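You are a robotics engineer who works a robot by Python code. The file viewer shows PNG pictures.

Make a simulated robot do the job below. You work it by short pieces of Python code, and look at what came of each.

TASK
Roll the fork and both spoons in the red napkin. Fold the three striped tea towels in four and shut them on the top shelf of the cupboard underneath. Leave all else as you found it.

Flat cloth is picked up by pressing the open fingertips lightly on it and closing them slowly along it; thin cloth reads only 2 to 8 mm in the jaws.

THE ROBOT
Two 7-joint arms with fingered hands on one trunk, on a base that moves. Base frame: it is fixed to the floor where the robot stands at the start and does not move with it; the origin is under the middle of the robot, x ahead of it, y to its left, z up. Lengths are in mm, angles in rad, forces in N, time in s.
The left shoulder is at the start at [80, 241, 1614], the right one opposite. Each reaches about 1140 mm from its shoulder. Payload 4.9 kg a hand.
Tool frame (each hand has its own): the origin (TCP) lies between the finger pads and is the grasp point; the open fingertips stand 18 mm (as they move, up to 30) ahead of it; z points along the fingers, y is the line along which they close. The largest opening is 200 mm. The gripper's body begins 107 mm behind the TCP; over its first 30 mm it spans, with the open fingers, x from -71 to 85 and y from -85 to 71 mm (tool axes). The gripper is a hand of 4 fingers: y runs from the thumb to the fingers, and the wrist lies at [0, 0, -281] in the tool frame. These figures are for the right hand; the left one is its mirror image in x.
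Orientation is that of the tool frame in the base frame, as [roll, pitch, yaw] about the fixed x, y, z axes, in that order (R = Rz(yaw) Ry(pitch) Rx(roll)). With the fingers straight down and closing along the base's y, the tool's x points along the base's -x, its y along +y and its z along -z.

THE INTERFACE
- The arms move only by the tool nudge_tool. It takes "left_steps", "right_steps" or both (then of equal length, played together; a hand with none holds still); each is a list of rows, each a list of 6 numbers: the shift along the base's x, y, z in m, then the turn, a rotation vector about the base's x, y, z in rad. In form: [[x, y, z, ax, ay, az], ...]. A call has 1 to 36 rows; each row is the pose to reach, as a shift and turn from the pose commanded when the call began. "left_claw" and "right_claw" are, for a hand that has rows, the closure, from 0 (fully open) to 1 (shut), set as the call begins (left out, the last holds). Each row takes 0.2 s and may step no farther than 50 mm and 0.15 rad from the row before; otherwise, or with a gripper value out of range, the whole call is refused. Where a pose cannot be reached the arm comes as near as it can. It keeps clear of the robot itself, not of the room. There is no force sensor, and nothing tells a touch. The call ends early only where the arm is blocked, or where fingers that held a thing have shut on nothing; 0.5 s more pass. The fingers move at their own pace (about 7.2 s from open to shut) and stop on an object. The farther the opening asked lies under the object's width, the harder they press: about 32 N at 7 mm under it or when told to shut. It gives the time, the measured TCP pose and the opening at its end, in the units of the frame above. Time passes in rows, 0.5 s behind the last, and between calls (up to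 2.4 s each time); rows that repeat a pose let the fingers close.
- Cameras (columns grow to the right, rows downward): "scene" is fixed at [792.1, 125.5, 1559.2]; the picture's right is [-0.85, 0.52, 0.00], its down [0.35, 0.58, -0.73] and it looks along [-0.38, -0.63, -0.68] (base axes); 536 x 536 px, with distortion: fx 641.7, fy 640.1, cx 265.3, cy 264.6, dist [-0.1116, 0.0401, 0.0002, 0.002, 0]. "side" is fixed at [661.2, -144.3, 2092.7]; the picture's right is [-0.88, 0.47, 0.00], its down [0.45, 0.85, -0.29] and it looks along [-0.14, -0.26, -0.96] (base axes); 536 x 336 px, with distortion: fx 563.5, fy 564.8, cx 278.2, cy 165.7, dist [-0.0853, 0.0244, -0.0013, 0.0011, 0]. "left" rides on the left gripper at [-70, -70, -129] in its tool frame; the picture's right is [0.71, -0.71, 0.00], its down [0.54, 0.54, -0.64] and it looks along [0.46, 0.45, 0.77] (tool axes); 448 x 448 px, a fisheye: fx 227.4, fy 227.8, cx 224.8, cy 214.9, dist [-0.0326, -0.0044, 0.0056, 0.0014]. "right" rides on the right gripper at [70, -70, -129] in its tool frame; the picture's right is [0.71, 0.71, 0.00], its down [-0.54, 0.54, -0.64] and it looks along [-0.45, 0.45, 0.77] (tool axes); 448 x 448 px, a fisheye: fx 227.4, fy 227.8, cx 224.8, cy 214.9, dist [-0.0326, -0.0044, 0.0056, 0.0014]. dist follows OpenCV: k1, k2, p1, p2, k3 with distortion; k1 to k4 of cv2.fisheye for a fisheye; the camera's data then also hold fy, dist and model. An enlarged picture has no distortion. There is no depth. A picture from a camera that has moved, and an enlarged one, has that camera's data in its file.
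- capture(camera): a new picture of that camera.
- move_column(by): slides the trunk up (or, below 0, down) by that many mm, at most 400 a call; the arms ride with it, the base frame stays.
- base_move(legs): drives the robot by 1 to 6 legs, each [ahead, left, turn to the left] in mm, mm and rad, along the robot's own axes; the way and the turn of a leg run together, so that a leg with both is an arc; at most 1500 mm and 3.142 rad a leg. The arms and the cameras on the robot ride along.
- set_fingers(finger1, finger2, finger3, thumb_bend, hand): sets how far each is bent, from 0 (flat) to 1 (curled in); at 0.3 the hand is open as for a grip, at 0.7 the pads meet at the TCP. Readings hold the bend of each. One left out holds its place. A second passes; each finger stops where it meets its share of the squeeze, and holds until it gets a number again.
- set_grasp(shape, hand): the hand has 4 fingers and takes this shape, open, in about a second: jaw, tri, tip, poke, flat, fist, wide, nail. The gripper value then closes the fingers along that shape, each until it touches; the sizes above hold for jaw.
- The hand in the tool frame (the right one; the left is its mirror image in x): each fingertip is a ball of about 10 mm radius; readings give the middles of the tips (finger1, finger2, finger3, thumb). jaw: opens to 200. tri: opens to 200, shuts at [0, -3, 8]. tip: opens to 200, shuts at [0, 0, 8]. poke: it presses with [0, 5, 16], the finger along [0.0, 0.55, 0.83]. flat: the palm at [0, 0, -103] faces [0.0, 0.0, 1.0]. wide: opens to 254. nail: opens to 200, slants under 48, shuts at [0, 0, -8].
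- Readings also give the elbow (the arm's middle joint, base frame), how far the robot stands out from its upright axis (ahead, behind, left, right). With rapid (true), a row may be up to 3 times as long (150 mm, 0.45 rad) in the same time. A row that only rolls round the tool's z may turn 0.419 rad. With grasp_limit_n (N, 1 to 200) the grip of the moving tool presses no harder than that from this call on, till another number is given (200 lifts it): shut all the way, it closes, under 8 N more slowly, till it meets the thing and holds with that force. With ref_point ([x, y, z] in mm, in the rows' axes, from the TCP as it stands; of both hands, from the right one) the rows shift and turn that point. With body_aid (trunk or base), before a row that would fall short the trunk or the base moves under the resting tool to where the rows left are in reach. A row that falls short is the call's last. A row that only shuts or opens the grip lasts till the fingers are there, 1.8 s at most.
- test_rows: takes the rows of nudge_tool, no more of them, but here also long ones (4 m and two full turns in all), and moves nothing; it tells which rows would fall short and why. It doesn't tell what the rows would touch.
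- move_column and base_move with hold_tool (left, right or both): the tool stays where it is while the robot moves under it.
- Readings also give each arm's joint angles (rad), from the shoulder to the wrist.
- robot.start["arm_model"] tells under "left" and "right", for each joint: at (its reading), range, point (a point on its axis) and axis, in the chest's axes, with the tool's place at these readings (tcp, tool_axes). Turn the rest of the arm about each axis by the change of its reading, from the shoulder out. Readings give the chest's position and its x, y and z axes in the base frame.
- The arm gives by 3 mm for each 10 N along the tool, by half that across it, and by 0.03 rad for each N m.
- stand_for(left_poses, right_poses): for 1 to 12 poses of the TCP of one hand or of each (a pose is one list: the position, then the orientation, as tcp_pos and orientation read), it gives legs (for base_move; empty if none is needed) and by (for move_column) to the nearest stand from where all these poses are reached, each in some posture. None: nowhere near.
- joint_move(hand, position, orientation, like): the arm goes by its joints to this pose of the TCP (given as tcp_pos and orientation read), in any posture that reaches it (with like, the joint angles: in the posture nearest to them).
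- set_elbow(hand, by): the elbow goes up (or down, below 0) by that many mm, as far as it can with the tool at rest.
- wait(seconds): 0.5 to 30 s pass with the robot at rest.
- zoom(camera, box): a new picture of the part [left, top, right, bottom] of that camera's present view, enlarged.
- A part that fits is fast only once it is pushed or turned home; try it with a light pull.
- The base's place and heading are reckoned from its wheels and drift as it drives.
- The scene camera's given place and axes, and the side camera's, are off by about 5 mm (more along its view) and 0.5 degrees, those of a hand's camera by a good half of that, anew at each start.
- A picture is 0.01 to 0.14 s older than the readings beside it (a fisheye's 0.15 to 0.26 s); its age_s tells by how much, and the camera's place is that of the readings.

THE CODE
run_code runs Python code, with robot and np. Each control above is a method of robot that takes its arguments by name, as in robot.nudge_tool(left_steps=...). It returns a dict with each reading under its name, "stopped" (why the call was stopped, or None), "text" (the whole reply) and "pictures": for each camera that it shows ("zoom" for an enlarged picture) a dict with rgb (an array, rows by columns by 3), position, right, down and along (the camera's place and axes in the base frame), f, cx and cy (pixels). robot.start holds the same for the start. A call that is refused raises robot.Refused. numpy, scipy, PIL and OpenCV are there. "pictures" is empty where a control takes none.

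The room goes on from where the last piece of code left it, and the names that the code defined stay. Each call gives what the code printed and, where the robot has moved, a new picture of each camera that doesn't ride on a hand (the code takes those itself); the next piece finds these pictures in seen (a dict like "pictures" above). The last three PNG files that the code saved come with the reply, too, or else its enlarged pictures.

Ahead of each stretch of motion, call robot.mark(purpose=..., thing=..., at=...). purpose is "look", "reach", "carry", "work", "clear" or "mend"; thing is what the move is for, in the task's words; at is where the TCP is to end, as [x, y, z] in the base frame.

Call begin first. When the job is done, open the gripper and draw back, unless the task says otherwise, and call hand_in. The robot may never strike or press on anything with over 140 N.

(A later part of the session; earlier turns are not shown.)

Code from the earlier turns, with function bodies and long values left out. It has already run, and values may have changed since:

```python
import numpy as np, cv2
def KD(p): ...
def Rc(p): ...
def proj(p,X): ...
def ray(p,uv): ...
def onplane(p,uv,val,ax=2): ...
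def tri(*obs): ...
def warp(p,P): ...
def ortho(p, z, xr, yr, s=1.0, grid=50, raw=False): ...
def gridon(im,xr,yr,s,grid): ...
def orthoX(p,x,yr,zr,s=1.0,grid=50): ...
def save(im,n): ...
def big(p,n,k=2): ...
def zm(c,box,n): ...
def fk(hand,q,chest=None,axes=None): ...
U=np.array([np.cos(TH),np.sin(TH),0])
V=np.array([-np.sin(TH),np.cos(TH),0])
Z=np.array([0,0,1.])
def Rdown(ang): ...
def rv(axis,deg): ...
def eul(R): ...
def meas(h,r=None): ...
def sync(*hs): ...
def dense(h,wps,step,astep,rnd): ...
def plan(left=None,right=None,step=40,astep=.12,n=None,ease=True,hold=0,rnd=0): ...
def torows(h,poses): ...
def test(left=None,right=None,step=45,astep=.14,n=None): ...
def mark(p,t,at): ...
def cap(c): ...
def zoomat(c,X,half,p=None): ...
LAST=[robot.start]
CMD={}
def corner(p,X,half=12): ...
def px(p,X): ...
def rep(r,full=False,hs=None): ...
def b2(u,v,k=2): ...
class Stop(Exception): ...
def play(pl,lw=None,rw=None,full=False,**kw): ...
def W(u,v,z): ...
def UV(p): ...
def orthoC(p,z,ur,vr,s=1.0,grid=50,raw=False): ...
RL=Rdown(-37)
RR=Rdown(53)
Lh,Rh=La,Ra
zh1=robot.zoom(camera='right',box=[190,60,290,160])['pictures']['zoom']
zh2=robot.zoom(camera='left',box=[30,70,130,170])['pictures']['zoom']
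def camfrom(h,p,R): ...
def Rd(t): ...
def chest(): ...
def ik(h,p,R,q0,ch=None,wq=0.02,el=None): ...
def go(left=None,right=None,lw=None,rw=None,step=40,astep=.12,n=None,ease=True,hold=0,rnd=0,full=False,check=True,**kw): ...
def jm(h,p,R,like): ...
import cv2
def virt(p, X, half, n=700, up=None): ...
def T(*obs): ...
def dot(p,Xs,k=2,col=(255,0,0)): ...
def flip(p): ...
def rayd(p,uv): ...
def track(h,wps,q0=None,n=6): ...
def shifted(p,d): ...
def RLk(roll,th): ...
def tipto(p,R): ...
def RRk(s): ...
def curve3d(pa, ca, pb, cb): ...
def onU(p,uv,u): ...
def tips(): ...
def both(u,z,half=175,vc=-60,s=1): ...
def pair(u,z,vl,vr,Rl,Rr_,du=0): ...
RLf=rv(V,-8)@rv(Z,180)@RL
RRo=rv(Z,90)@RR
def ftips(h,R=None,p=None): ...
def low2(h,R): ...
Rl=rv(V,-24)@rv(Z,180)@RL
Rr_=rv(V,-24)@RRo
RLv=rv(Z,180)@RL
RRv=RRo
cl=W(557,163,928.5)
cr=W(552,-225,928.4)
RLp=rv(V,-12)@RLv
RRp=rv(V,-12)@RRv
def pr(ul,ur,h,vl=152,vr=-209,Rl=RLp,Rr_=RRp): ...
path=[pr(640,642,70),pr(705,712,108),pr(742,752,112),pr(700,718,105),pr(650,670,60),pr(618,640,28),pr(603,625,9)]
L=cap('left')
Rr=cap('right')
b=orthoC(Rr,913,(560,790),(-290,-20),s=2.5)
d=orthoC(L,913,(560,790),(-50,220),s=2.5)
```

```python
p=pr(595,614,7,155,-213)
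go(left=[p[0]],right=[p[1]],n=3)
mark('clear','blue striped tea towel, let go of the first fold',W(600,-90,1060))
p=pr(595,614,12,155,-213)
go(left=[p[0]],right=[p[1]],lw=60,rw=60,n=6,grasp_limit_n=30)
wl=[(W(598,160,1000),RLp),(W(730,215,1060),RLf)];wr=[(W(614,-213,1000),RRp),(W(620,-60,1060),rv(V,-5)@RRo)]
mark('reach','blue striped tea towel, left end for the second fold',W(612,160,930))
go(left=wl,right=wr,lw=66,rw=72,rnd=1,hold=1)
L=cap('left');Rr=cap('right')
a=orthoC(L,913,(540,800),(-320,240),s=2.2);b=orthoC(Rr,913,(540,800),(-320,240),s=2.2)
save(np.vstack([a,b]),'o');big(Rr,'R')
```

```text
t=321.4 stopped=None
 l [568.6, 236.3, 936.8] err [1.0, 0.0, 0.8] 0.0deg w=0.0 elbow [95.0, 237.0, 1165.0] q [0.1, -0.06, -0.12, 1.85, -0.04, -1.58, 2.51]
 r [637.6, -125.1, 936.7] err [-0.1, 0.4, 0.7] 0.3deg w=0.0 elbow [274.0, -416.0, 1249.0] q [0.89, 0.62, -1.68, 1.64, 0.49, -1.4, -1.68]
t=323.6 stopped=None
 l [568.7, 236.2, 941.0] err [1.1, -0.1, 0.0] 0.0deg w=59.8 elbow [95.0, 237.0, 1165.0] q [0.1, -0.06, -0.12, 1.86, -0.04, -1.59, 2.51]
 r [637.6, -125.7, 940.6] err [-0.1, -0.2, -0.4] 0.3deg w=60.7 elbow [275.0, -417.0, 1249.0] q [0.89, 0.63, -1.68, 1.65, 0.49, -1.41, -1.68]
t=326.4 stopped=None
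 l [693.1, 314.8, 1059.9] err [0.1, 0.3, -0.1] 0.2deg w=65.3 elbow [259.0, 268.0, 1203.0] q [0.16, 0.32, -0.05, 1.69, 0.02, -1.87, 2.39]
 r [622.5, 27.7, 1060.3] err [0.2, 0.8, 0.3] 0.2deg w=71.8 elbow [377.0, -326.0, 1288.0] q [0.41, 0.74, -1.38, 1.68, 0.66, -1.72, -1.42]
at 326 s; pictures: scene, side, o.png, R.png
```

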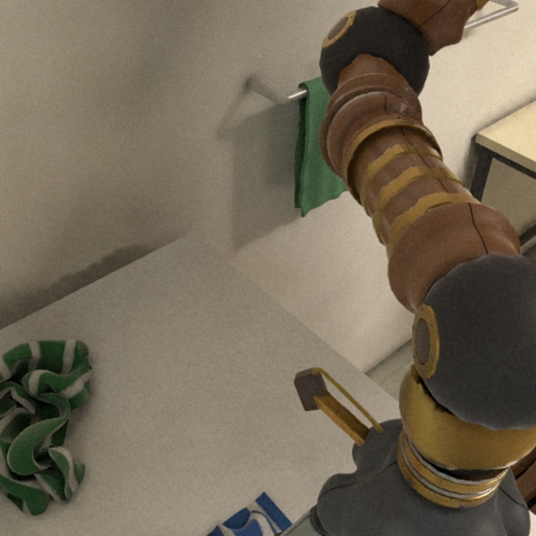

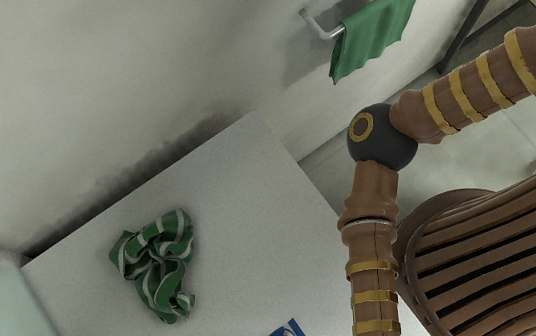

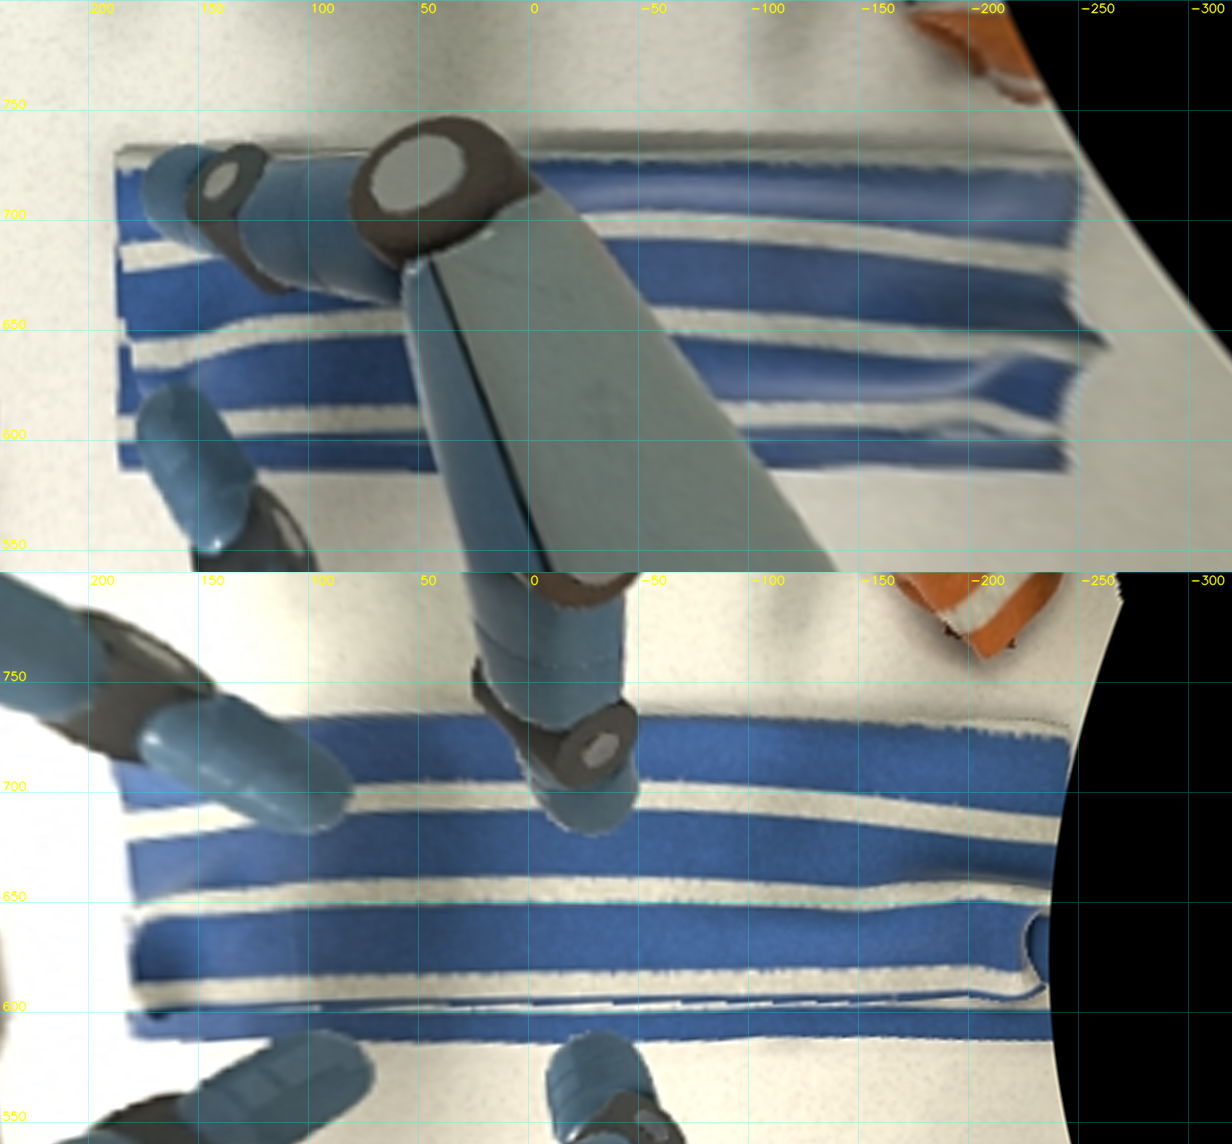

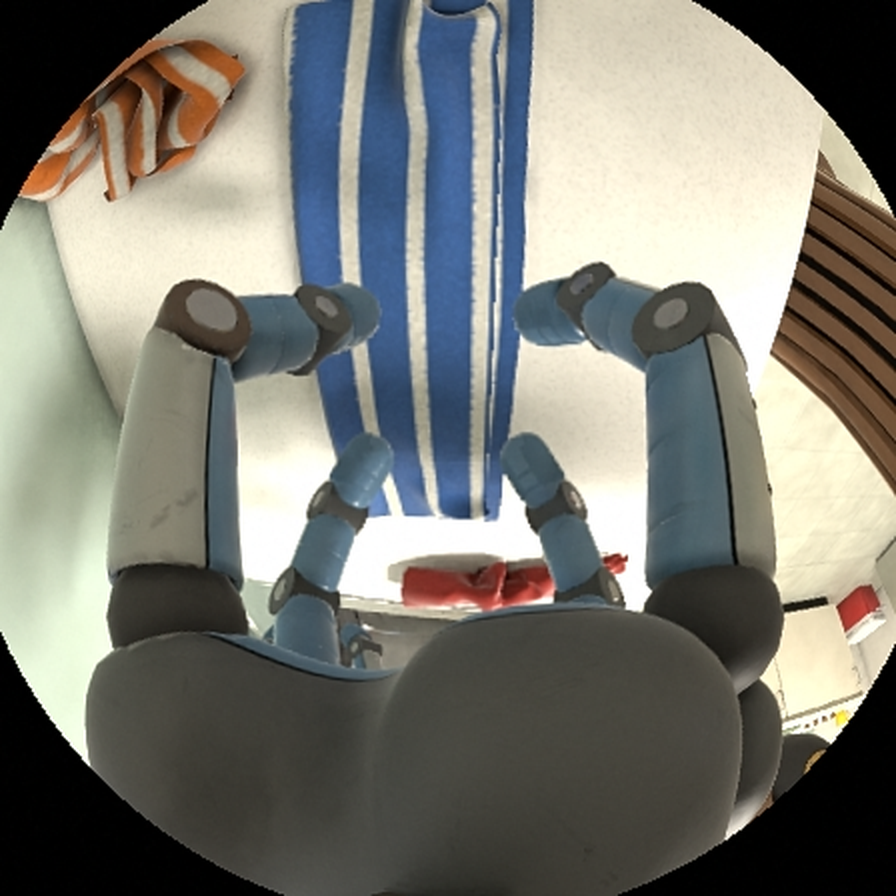

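```python
big(zh1,'zh1');big(zh2,'zh2');big(Rh,'Rh')
print(UV(np.array(zh1['position'])),UV(np.array(zh2['position'])))
```

```text
[ 327.2 -258.7 1057.3] [ 332.8  -41.1 1057.1]
at 326 s; pictures: zh1.png, zh2.png, Rh.png
```

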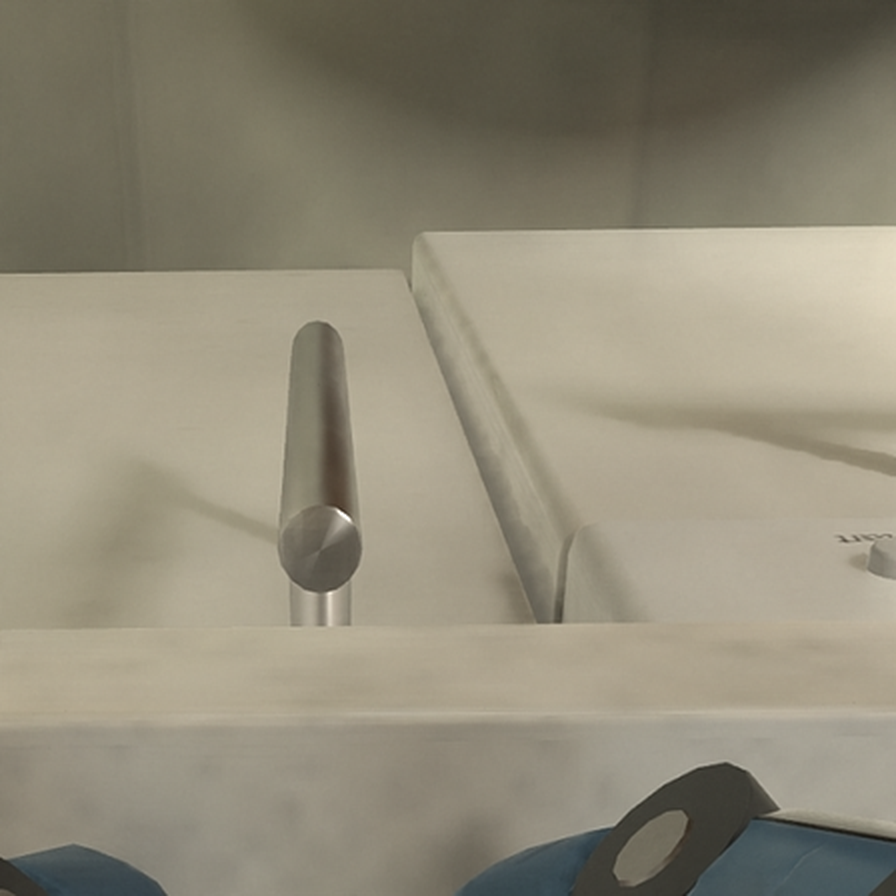

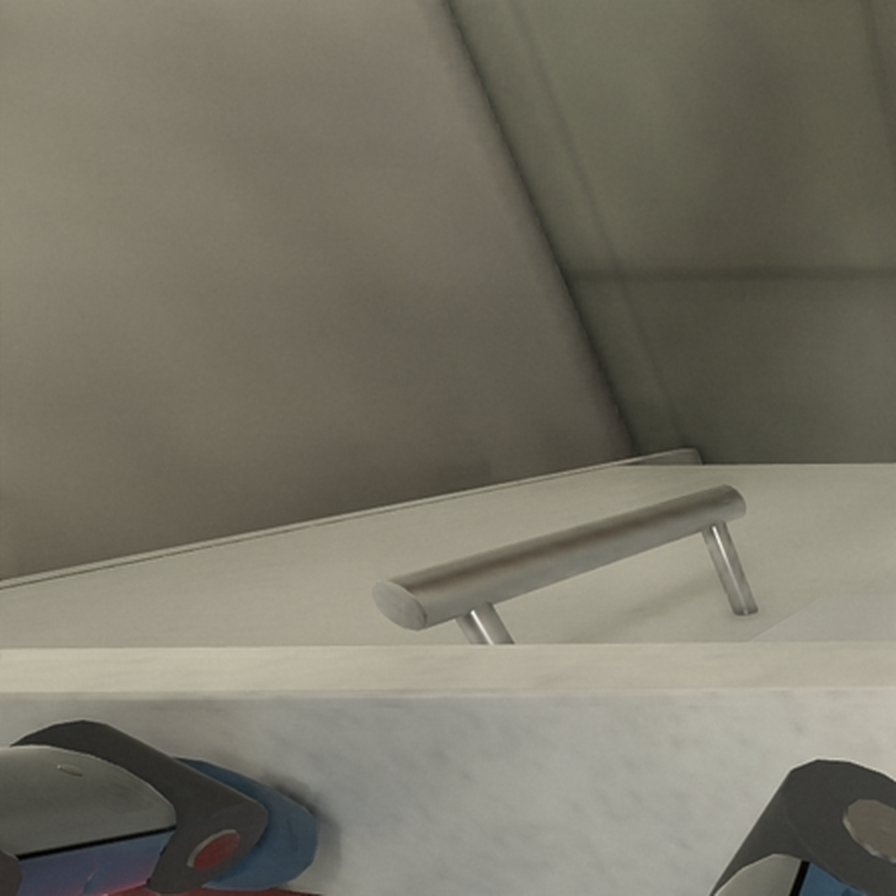

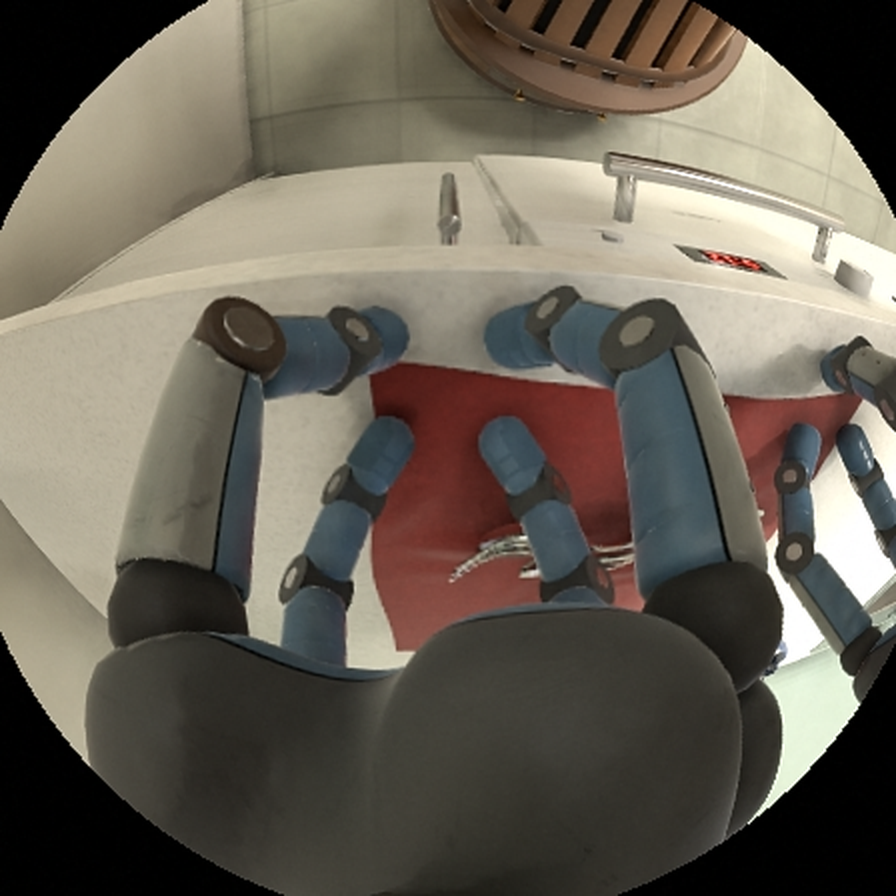

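```python
r=T((zh1,(320,548)),(zh2,(399,604)));print('top',UV(r[0]).round(1),r[1])
r=T((zh1,(317,345)),(zh2,(730,503)));print('bot',UV(r[0]).round(1),r[1])
def onV(p,uv,v):
    c,d=rayd(p,uv);return c+d*(v-c@V)/(d@V)
print('post foot',UV(onV(zh2,(746,610),-258)).round(1),'post top',UV(onV(zh2,(714,528),-258)).round(1),'post2',UV(onV(zh2,(476,610),-258)).round(1))
for u in (405,410,415,420):
    print(u,'door bottom-left',UV(onU(zh1,(403,270),u)).round(0),'edge',UV(onU(zh1,(533,620),u)).round(0),'hinge edge',UV(onU(zh2,(0,588),u)).round(0),UV(onU(zh2,(640,465),u)).round(0))
print('dw',[UV(onplane(zh1,b2(425,234),z)).round(0) for z in (100,150)])
print('counter edge',UV(onplane(zh1,b2(400,715),911)),[UV(onU(zh1,(400,626),u)) for u in (383,386)])
print('floor/wall',[UV(onplane(Rh,b2(*p),0)).round(0) for p in ((243,10),(247,170))])
print('base',[UV(onplane(Rh,b2(*p),z)).round(0) for z in (100,200) for p in ((430,10),(520,97),(603,116),(745,45))])
Sd=cap('side');S=cap('scene')
print(UV(onplane(Sd,(253,111),911)))
for a,b in (((288,98),(328,40)),((250,80),(303,13)),((301,215),(334,84))):
    r=tri((S,a),(Sd,b));print('rail',UV(r[0]).round(0),r[1])
big(Sd,'Sd');big(S,'S')
```

```text
top [ 383.9 -258.7  838.4] [1.3, 1.3]
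bot [ 384.4 -259.3  671.6] [2.2, 2.2]
post foot [ 422.9 -258.   692.1] post top [ 392.3 -258.   692.4] post2 [ 391.5 -258.   818.9]
405 door bottom-left [ 405. -224.  323.] edge [ 405. -222.  796.] hinge edge [ 405. -509.  733.] [ 405. -486.  370.]
410 door bottom-left [ 410. -221.  276.] edge [ 410. -220.  779.] hinge edge [ 410. -542.  711.] [ 410. -517.  322.]
415 door bottom-left [ 415. -219.  228.] edge [ 415. -217.  762.] hinge edge [ 415. -574.  688.] [ 415. -548.  274.]
420 door bottom-left [ 420. -217.  181.] edge [ 420. -215.  745.] hinge edge [ 420. -606.  666.] [ 420. -579.  227.]
dw [array([ 412., -202.,  100.]), array([ 408., -205.,  150.])]
counter edge [ 379.8 -250.7  911. ] [array([ 383. , -248.9,  871.9]), array([ 386. , -248.4,  861.9])]
floor/wall [array([ -18., -723.,    0.]), array([ 409., -741.,    0.])]
base [array([  83., -296.,  100.]), array([ 279., -120.,  100.]), array([299.,  53., 100.]), array([ 30., 391., 100.]), array([ 109., -292.,  200.]), array([ 284., -135.,  200.]), array([302.,  21., 200.]), array([ 61., 323., 200.])]
[ 394.6 -662.4  911. ]
rail [ 225. -632. 1097.] [1.0, 1.0]
rail [ 231. -712. 1098.] [3.5, 3.5]
rail [ 190. -625.  861.] [3.4, 3.4]
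at 326 s; pictures: Sd.png, S.png
```

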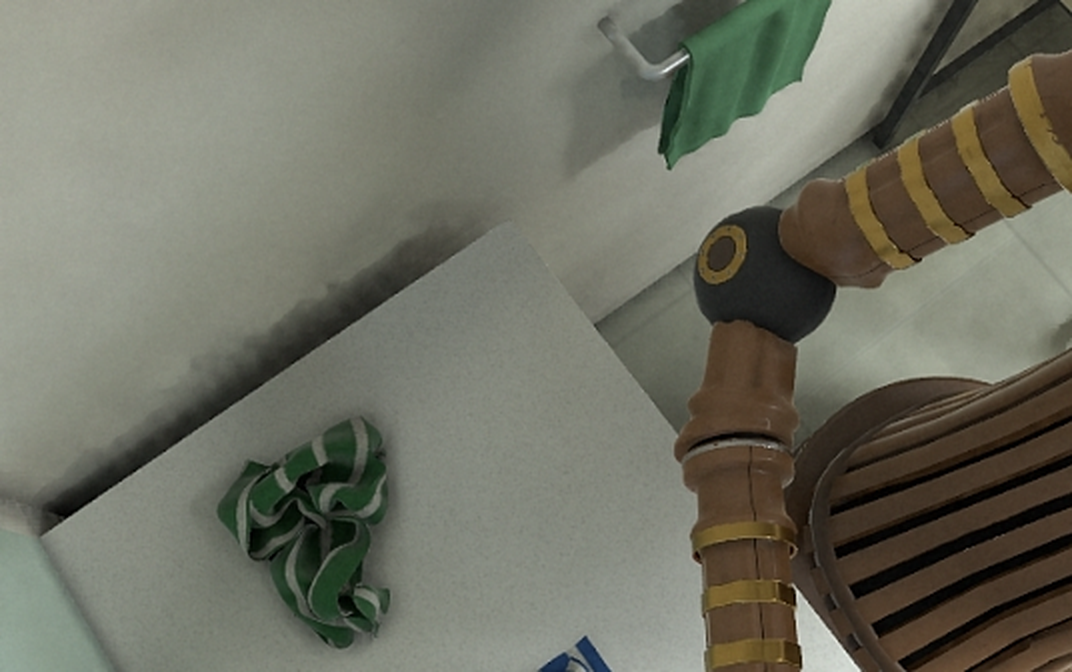

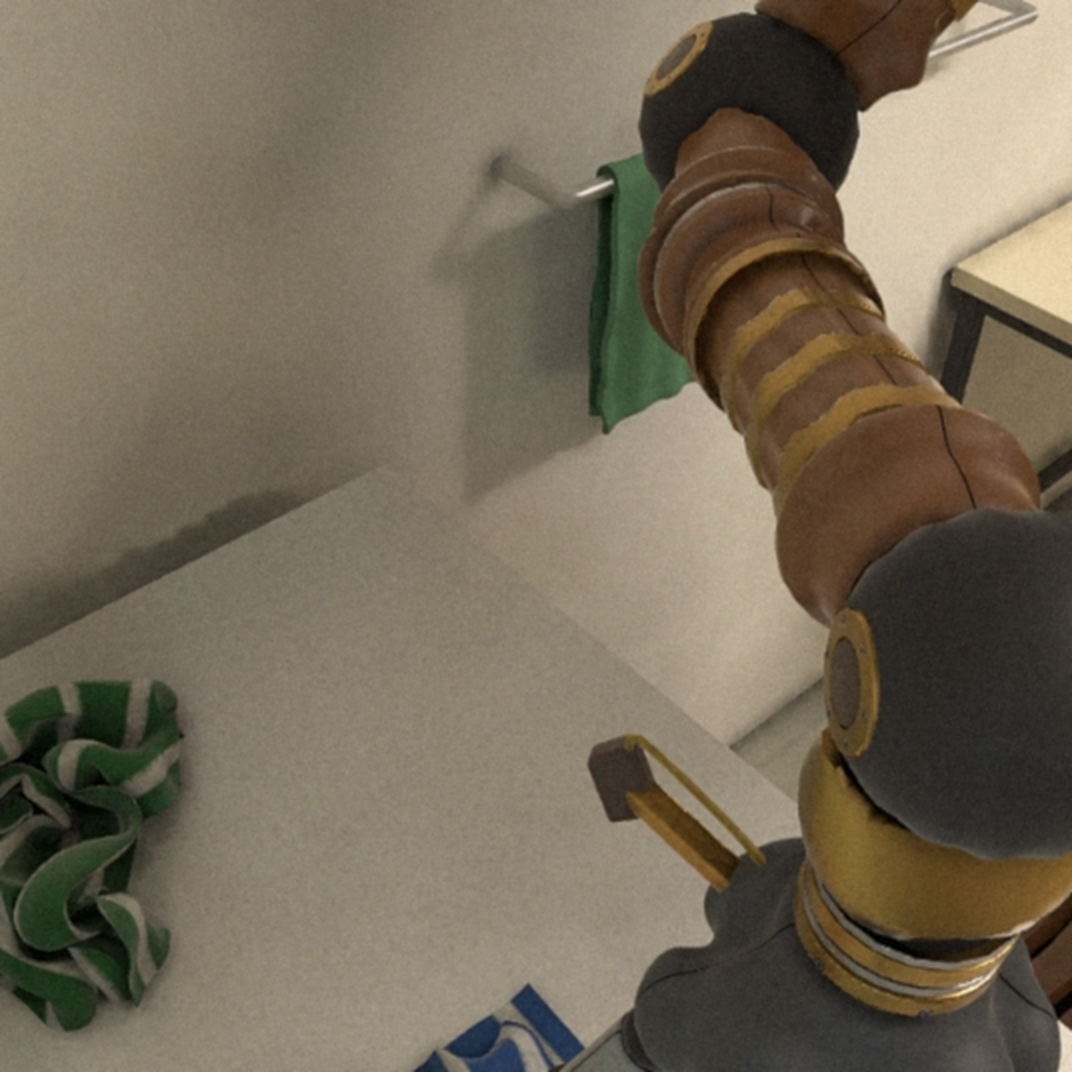

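```python
print('leg',UV(onplane(S,b2(880,660),0)).round(0),[UV(onplane(S,b2(955,270),z)).round(0) for z in (700,750,800)],UV(onplane(S,b2(1072,335),750)).round(0))
print('rail end',UV(onplane(S,b2(1033,15),1097)).round(0))
Hh=W(432,-626,0);hb=W(384,-259,0)-Hh
def handle(th,z=755): return Hh+rv(Z,th)@hb+Z*z
def doorpose(th,rho,pitch=25,RH=RRo,bite=9):
    R=rv(Z,th+rho)@rv(V,-(90-pitch))@RH
    zz=R[:,2];return (handle(th)+zz*bite/np.hypot(*zz[:2]),R)
RRt=rv(Z,180)@RR
for base in ((-400,-80),(-450,-60)):
  for dz in (-250,-330):
    c=np.array(LAST[0]['chest position'])+W(*base,dz);ax=chest()[1]
    q=np.array(LAST[0]['right_joint angles'])
    print(base,dz)
    for th,rho in ((0,5),(15,-5),(30,-17),(45,-29),(62,-42)):
        p,R=doorpose(th,rho)
        q,e,ea,pts=ik('right',p,R,q,ch=(c,ax));print('  ',th,UV(p).round(0),q.round(2),round(e,1),round(ea,1),'elbow',UV(np.array(pts[3])).round(0),'wrist',UV(p-281*R[:,2]).round(0))
```

```text
leg [-506. -685.    0.] [array([-521., -736.,  700.]), array([-444., -692.,  750.]), array([-367., -649.,  800.])] [-435. -522.  750.]
rail end [-377. -636. 1097.]
(-400, -80) -250
   0 [ 393. -258.  751.] [ 0.9   0.37 -1.53  1.46 -0.39 -0.49 -1.49] 0.0 0.0 elbow [-233. -445.  948.] wrist [ 139. -280.  870.]
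   15 [ 300. -282.  751.] [ 1.36  0.52 -2.08  1.68 -0.41 -0.47 -1.38] 0.0 0.0 elbow [-301. -526.  967.] wrist [  49. -327.  870.]
   30 [ 216. -330.  751.] [ 1.65  0.67 -2.34  1.83 -0.45 -0.38 -1.31] 0.0 0.0 elbow [-376. -581.  998.] wrist [ -32. -387.  870.]
   45 [ 147. -398.  751.] [ 1.83  0.82 -2.44  1.88 -0.47 -0.2  -1.29] 0.0 0.0 elbow [-445. -618. 1039.] wrist [ -98. -468.  870.]
   62 [  94. -493.  751.] [ 1.87  1.01 -2.43  1.82  0.36  0.08 -2.04] 0.2 0.1 elbow [-479. -664. 1101.] wrist [-145. -580.  870.]
(-400, -80) -330
   0 [ 393. -258.  751.] [ 0.94  0.56 -1.69  1.66 -0.29 -0.7  -1.39] 0.0 0.0 elbow [-204. -511.  903.] wrist [ 139. -280.  870.]
   15 [ 300. -282.  751.] [ 1.28  0.67 -2.06  1.88 -0.3  -0.65 -1.34] 0.0 0.0 elbow [-275. -580.  924.] wrist [  49. -327.  870.]
   30 [ 216. -330.  751.] [ 1.54  0.81 -2.29  2.03 -0.35 -0.55 -1.28] 0.0 0.0 elbow [-354. -633.  959.] wrist [ -32. -387.  870.]
   45 [ 147. -398.  751.] [ 1.75  0.97 -2.4   2.08 -0.37 -0.35 -1.26] 0.0 0.0 elbow [-433. -668. 1009.] wrist [ -98. -468.  870.]
   62 [  94. -493.  751.] [ 1.87  1.13 -2.39  2.02 -0.65 -0.04 -0.94] 0.2 0.1 elbow [-491. -692. 1070.] wrist [-145. -580.  870.]
(-450, -60) -250
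   0 [ 393. -258.  751.] [ 0.69  0.44 -1.32  1.31 -0.33 -0.43 -1.51] 0.0 0.0 elbow [-238. -424.  963.] wrist [ 139. -280.  870.]
   15 [ 300. -282.  751.] [ 1.21  0.51 -1.87  1.57 -0.28 -0.41 -1.5 ] 0.0 0.0 elbow [-316. -497.  968.] wrist [  49. -327.  870.]
   30 [ 216. -330.  751.] [ 1.53  0.64 -2.17  1.73 -0.29 -0.33 -1.45] 0.0 0.0 elbow [-390. -556.  993.] wrist [ -32. -387.  870.]
   45 [ 147. -398.  751.] [ 1.71  0.8  -2.31  1.79 -0.27 -0.17 -1.43] 0.0 0.0 elbow [-453. -604. 1035.] wrist [ -98. -468.  870.]
   62 [  94. -493.  751.] [ 1.78  0.97 -2.32  1.73 -0.24  0.09 -1.4 ] 0.0 0.0 elbow [-491. -646. 1089.] wrist [-145. -580.  870.]
(-450, -60) -330
   0 [ 393. -258.  751.] [ 0.8   0.55 -1.48  1.52 -0.2  -0.61 -1.5 ] 0.0 0.0 elbow [-227. -472.  906.] wrist [ 139. -280.  870.]
   15 [ 300. -282.  751.] [ 1.2   0.62 -1.88  1.76 -0.16 -0.58 -1.51] 0.0 0.0 elbow [-304. -540.  914.] wrist [  49. -327.  870.]
   30 [ 216. -330.  751.] [ 1.49  0.76 -2.14  1.92 -0.16 -0.49 -1.47] 0.0 0.0 elbow [-382. -598.  945.] wrist [ -32. -387.  870.]
   45 [ 147. -398.  751.] [ 1.67  0.93 -2.27  1.99 -0.14 -0.31 -1.45] 0.0 0.0 elbow [-451. -644.  996.] wrist [ -98. -468.  870.]
   62 [  94. -493.  751.] [ 1.76  1.11 -2.3   1.93 -0.1  -0.02 -1.42] 0.0 0.0 elbow [-496. -683. 1064.] wrist [-145. -580.  870.]
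at 326 s; pictures: none, as the robot has not moved
```

```python
for bx,by in ((-400,0),(-400,60),(-460,0)):
  for dz in (-250,):
    c=np.array(LAST[0]['chest position'])+np.array([bx,by,dz]);ax=chest()[1]
    q=np.array(LAST[0]['right_joint angles'])
    print(bx,by,dz)
    for th,rho in ((0,0),(15,-12),(30,-24),(45,-36),(60,-45)):
        p,R=doorpose(th,rho,pitch=20)
        q,e,ea,pts=ik('right',p,R,q,ch=(c,ax));print('  ',th,UV(p).round(0),q.round(2),round(e,1),round(ea,1),'elbow',UV(np.array(pts[3])).round(0),'wrist',UV(p-281*R[:,2]).round(0))
print(robot.start['arm_model']['right']['point'])
```

```text
-400 0 -250
   0 [ 393. -259.  752.] [ 1.15  0.26 -1.44  1.42 -0.15 -0.26 -1.92] 0.0 0.0 elbow [-275. -293.  934.] wrist [ 129. -259.  848.]
   15 [ 300. -284.  752.] [ 1.75  0.41 -2.08  1.63 -0.17 -0.23 -1.79] 0.0 0.0 elbow [-362. -354.  948.] wrist [  36. -297.  848.]
   30 [ 216. -331.  752.] [ 1.87  0.67 -2.29  1.73 -0.57 -0.15 -1.23] 0.1 0.0 elbow [-426. -433.  997.] wrist [ -47. -359.  848.]
   45 [ 147. -399.  752.] [ 1.67  1.05 -2.46  1.73 -1.56 -0.38  0.08] 0.1 0.0 elbow [-410. -555. 1114.] wrist [-113. -440.  848.]
   60 [  99. -482.  752.] [ 1.6   1.23 -2.57  1.6  -2.03 -0.56  0.69] 0.0 0.0 elbow [-392. -598. 1186.] wrist [-156. -550.  848.]
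-400 60 -250
   0 [ 393. -259.  752.] [ 1.27  0.37 -1.57  1.41 -0.05 -0.22 -1.9 ] 0.0 0.0 elbow [-273. -283.  948.] wrist [ 129. -259.  848.]
   15 [ 300. -284.  752.] [ 1.72  0.51 -2.03  1.6  -0.02 -0.17 -1.85] 0.0 0.0 elbow [-360. -333.  966.] wrist [  36. -297.  848.]
   30 [ 216. -331.  752.] [ 1.87  0.72 -2.23  1.68 -0.46 -0.05 -1.29] 0.3 0.1 elbow [-425. -394. 1013.] wrist [ -47. -359.  848.]
   45 [ 147. -399.  752.] [ 1.87  0.94 -2.31  1.65  0.58  0.18 -2.19] 0.2 0.0 elbow [-456. -455. 1080.] wrist [-113. -440.  848.]
   60 [  99. -482.  752.] [ 1.73  1.15 -2.41  1.48  0.55  0.49 -1.98] 0.0 0.0 elbow [-430. -516. 1157.] wrist [-156. -550.  848.]
-460 0 -250
   0 [ 393. -259.  752.] [ 0.76  0.35 -1.1   1.24 -0.21 -0.22 -1.8 ] 0.0 0.0 elbow [-271. -294.  952.] wrist [ 129. -259.  848.]
   15 [ 300. -284.  752.] [ 1.41  0.41 -1.77  1.49 -0.13 -0.22 -1.79] 0.0 0.0 elbow [-362. -350.  951.] wrist [  36. -297.  848.]
   30 [ 216. -331.  752.] [ 1.72  0.58 -2.09  1.62 -0.08 -0.13 -1.74] 0.0 0.0 elbow [-436. -411.  981.] wrist [ -47. -359.  848.]
   45 [ 147. -399.  752.] [ 1.82  0.77 -2.2   1.64 -0.03  0.03 -1.68] 0.0 0.0 elbow [-486. -466. 1028.] wrist [-113. -440.  848.]
   60 [  99. -482.  752.] [ 1.77  0.96 -2.22  1.51  0.    0.3  -1.59] 0.0 0.0 elbow [-493. -523. 1088.] wrist [-156. -550.  848.]
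[[76.4, -234.9, 111.4], [76.6, -235.3, 1.1], [48.8, -340.1, -77.9], [24.2, -592.5, -266.0], [162.2, -589.1, -255.7], [423.9, -515.0, -186.2], [424.1, -515.5, -256.2]]
at 326 s; pictures: none, as the robot has not moved
```

```python
L=cap('left')
outs=[]
for k,v in list(globals().items())+[('st_'+k,v) for k,v in robot.start['pictures'].items()]:
    if isinstance(v,dict) and 'rgb' in v and v.get('model')=='fisheye':
        uv=np.array(proj(v,W(-550,-350,730))).ravel()
        ok=np.hypot(uv[0]-224,uv[1]-215)<240
        print(k,UV(np.array(v['position'])).round(0),uv.round(0),ok)
        if ok: outs.append(virt(v,W(-550,-350,600),600,500)['rgb'])
print(len(outs))
if outs:
    outs=outs[:6]
    while len(outs)%3: outs.append(outs[0]*0)
    save(np.vstack([np.hstack(outs[i:i+3]) for i in range(0,len(outs),3)]),'tb')
big(robot.zoom(camera='side',box=[400,0,536,100])['pictures']['zoom'],'sd')
```

```text
L [ 809.  216. 1200.] [315. 359.] True
Rr [ 608. -157. 1188.] [-10000. -10000.] False
Ra [ 606. -170. 1217.] [-10000. -10000.] False
Rb [ 343. -355. 1070.] [-10000. -10000.] False
La [ 626.  151. 1210.] [-10000. -10000.] False
Lh [ 333.  -41. 1057.] [-10000. -10000.] False
Rh [ 327. -259. 1057.] [-10000. -10000.] False
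c1 [ 573.  -58. 1113.] [-10000. -10000.] False
L0 [ 745.  108. 1101.] [310. 428.] True
R0 [ 654. -270. 1062.] [-10000. -10000.] False
st_right [ 274. -639. 1270.] [-10000. -10000.] False
st_left [ 534. -225. 1160.] [432. 247.] True
3
at 326 s; pictures: tb.png, sd.png
```

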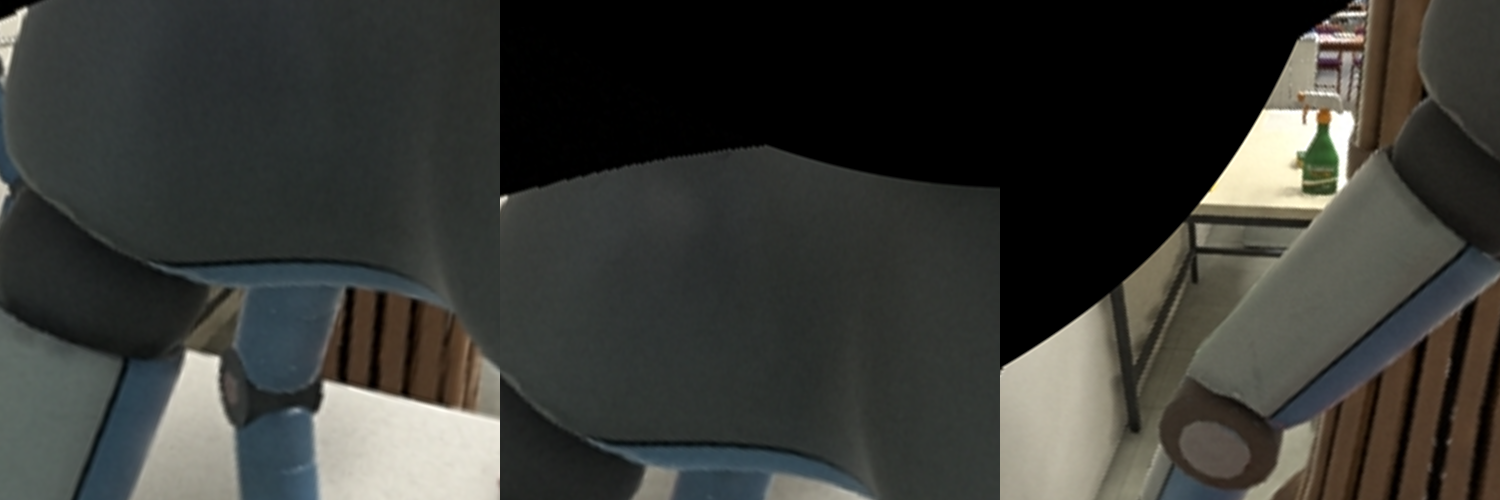

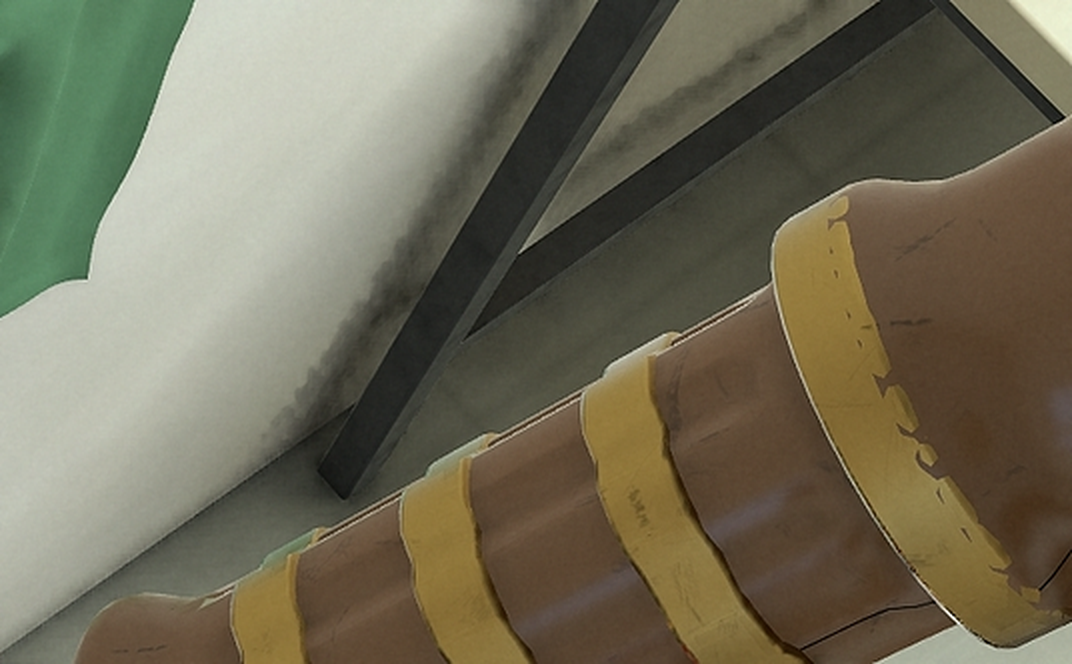

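```python
SL=robot.start['pictures']['left']
v=virt(SL,W(-550,-250,700),500,1000);save(dot(v,[W(-480,vv,730) for vv in range(-700,201,100)],k=1),'tb')
big(SL,'SL');big(L,'L')
```

```text
at 326 s; pictures: tb.png, SL.png, L.png
```

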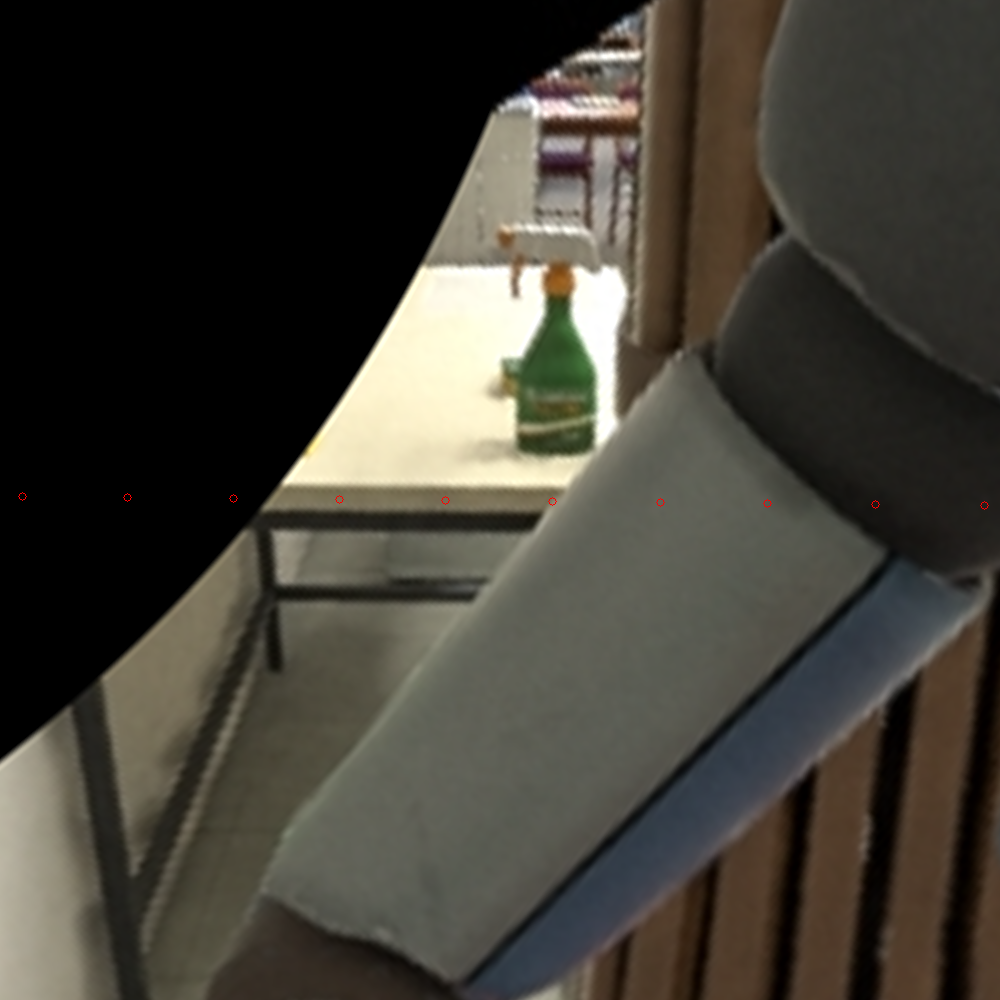

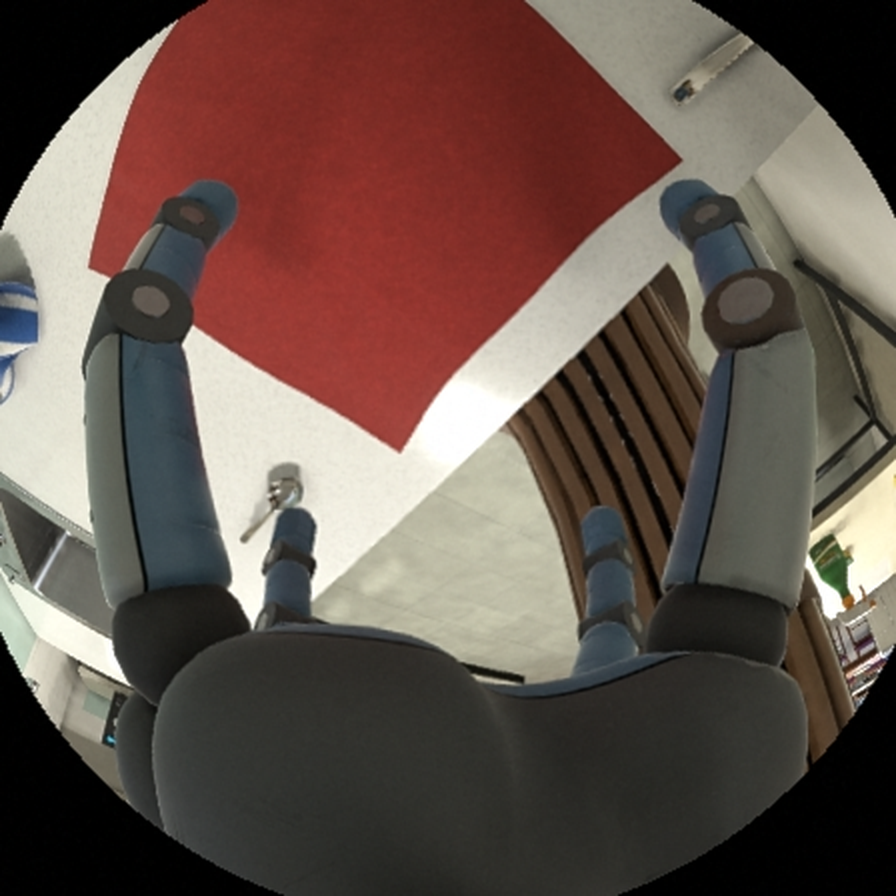

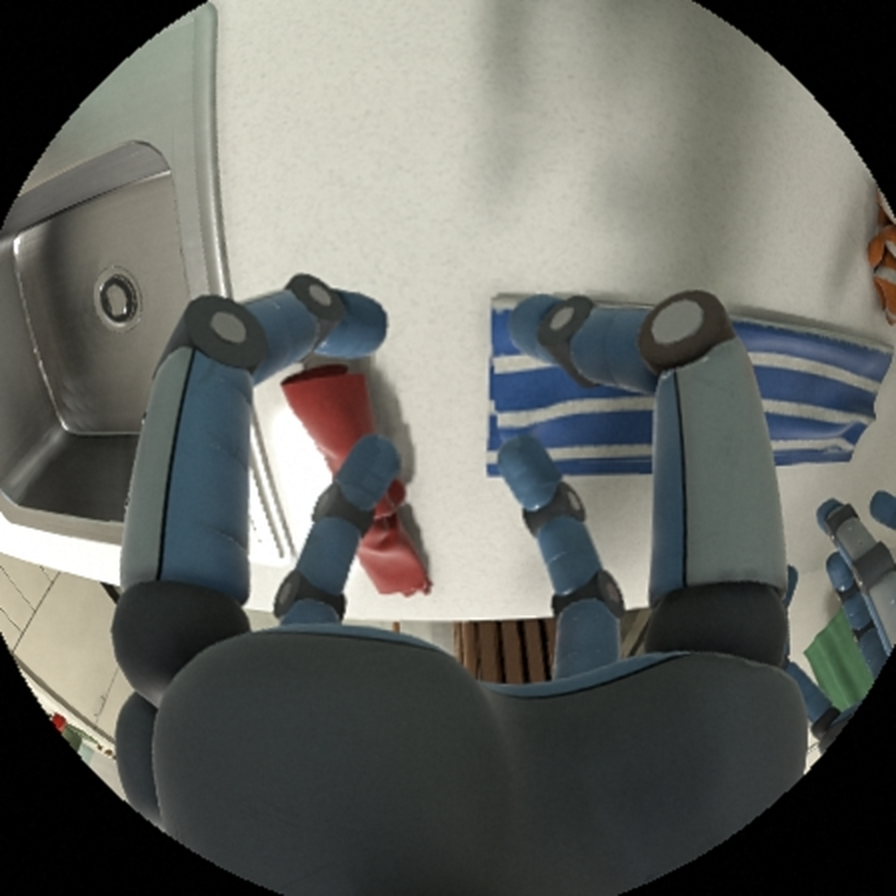

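```python
RLr=rv(Z,90)@RL
vm=-28.5
cl=W(585,vm,928.9);cr=W(748,vm,928.9)
mark('reach','blue striped tea towel, middle of the strip for the second fold',cl)
wl=[(W(620,110,1030),rv(Z,125)@RL),(cl+45*Z,RLr)];wr=[(W(730,-150,1060),rv(V,-5)@RRo),(W(785,-135,1040),rv(V,-8)@RRo)]
go(left=wl,right=wr,lw=70,rw=70,rnd=1,hold=1)
L=cap('left')
def circ(im,p,Xs,r=4,col=(255,0,0)):
    for X in Xs:
        uv=np.array(proj(p,X)).ravel();cv2.circle(im,(int(uv[0]),int(uv[1])),r,col,1)
    return im
save(orthoC(L,913,(520,780),(-180,200),s=3),'o')
```

```text
t=330.6 stopped=None
 l [583.9, 53.1, 973.7] err [0.6, -0.1, -0.2] 0.2deg w=69.1 elbow [208.0, 225.0, 1183.0] q [0.02, 0.2, -0.44, 1.66, 0.09, -1.84, 1.37]
 r [795.6, -24.3, 1039.9] err [-0.5, 0.1, -0.1] 0.4deg w=70.3 elbow [440.0, -300.0, 1351.0] q [0.27, 0.92, -1.25, 1.17, 0.76, -1.46, -1.7]
at 331 s; pictures: scene, side, o.png
```

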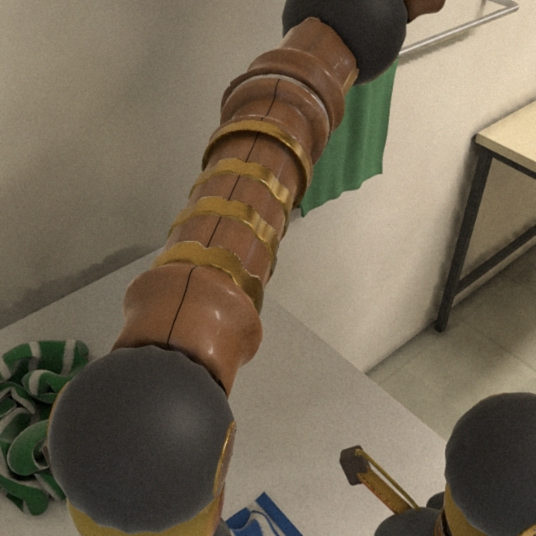

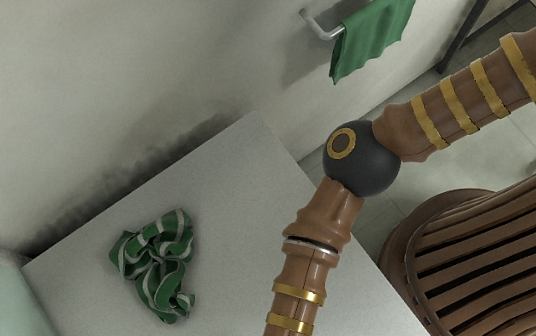

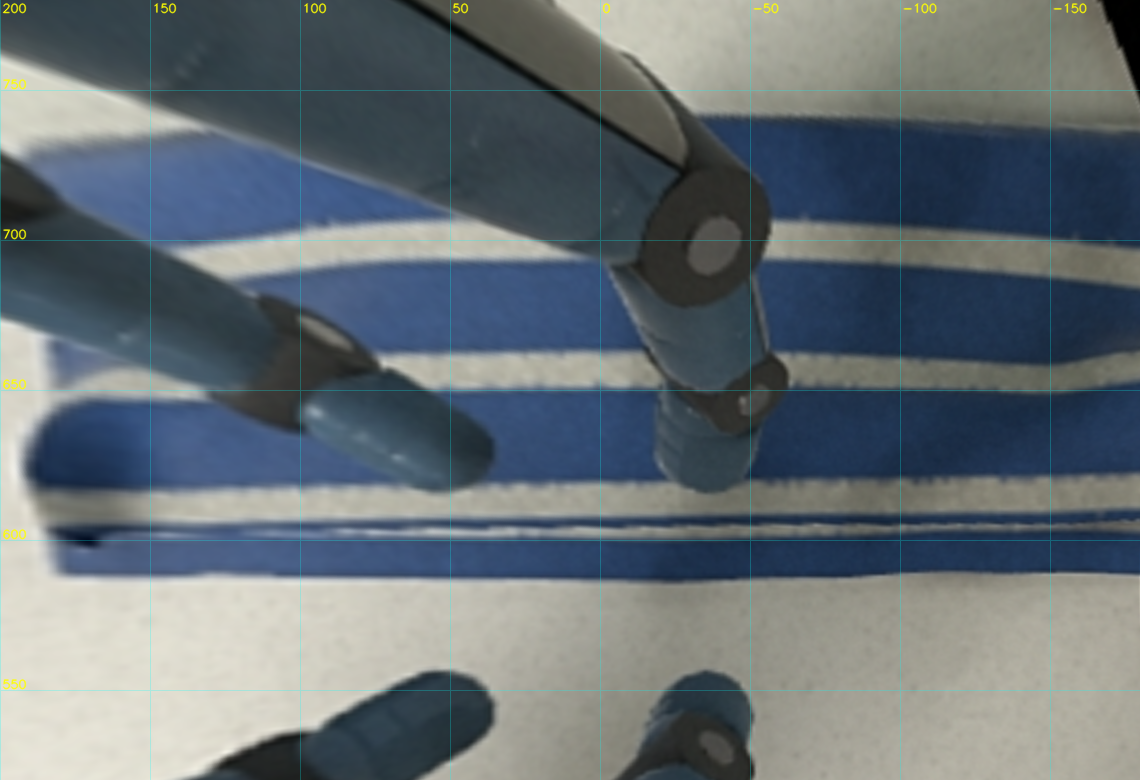

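```python
cl=W(586,vm,928.8)
go(left=[(cl,RLr)],n=4)
go(left=[(cl+16*U,RLr),(cl+24*U+1.5*Z,RLr)],lw=0,n=12,ease=False,hold=3,grasp_limit_n=4,full=True)
RLt=rv(V,-36)@RLr
tipL=W(612,vm,936)
cr=W(752,vm,928.8)
go(left=[tipto(tipL-3*Z,rv(V,-10)@RLr),tipto(tipL,RLt)],right=[(W(785,-100,1020),rv(V,-5)@RRo),(cr+50*Z+8*U,RRo)],lw=0,grasp_limit_n=15,n=8,hold=1,full=True)
L=cap('left');Rr=cap('right');big(L,'L')
save(orthoC(Rr,913,(540,800),(-180,200),s=3),'o')
```

```text
t=331.7 stopped=None
 l [585.7, 53.0, 930.6] err [1.4, -0.3, 1.8] 0.2deg w=69.3 elbow [203.0, 225.0, 1182.0] q [0.01, 0.19, -0.44, 1.57, 0.09, -1.74, 1.36]
t=335.1 stopped=None
 l [608.6, 56.8, 931.3] err [0.6, 0.1, 1.0] 0.1deg w=6.7 elbow [225.0, 225.0, 1189.0] q [0.01, 0.24, -0.43, 1.51, 0.1, -1.73, 1.35]
    tips [[-18.0, -1.0, 7.5], [1.4, 11.4, 8.0], [12.9, 2.0, 9.0], [0.3, -13.9, 8.6]] bend [0.67, 0.69, 0.69, 0.69]
t=337.2 stopped=None
 l [603.7, 56.0, 944.9] err [0.1, -0.1, 0.0] 0.3deg w=5.5 elbow [67.0, 222.0, 1165.0] q [0.0, -0.11, -0.48, 1.79, -0.42, -1.18, 1.45]
    tips [[-13.4, -4.4, 5.1], [-0.2, 11.7, 8.0], [9.7, 1.7, 9.5], [0.0, -11.7, 8.0]] bend [0.7, 0.69, 0.69, 0.69]
 r [756.3, 78.5, 978.4] err [-0.3, 1.0, -0.4] 0.2deg w=70.3 elbow [448.0, -187.0, 1361.0] q [-0.04, 0.94, -1.17, 0.82, 0.85, -1.39, -1.7]
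    tips [[44.8, 0.4, 7.8], [-0.3, 45.2, 7.5], [-44.7, -0.4, 7.9], [-0.2, -44.8, 8.1]] bend [0.56, 0.56, 0.56, 0.56]
at 337 s; pictures: scene, side, L.png, o.png
```

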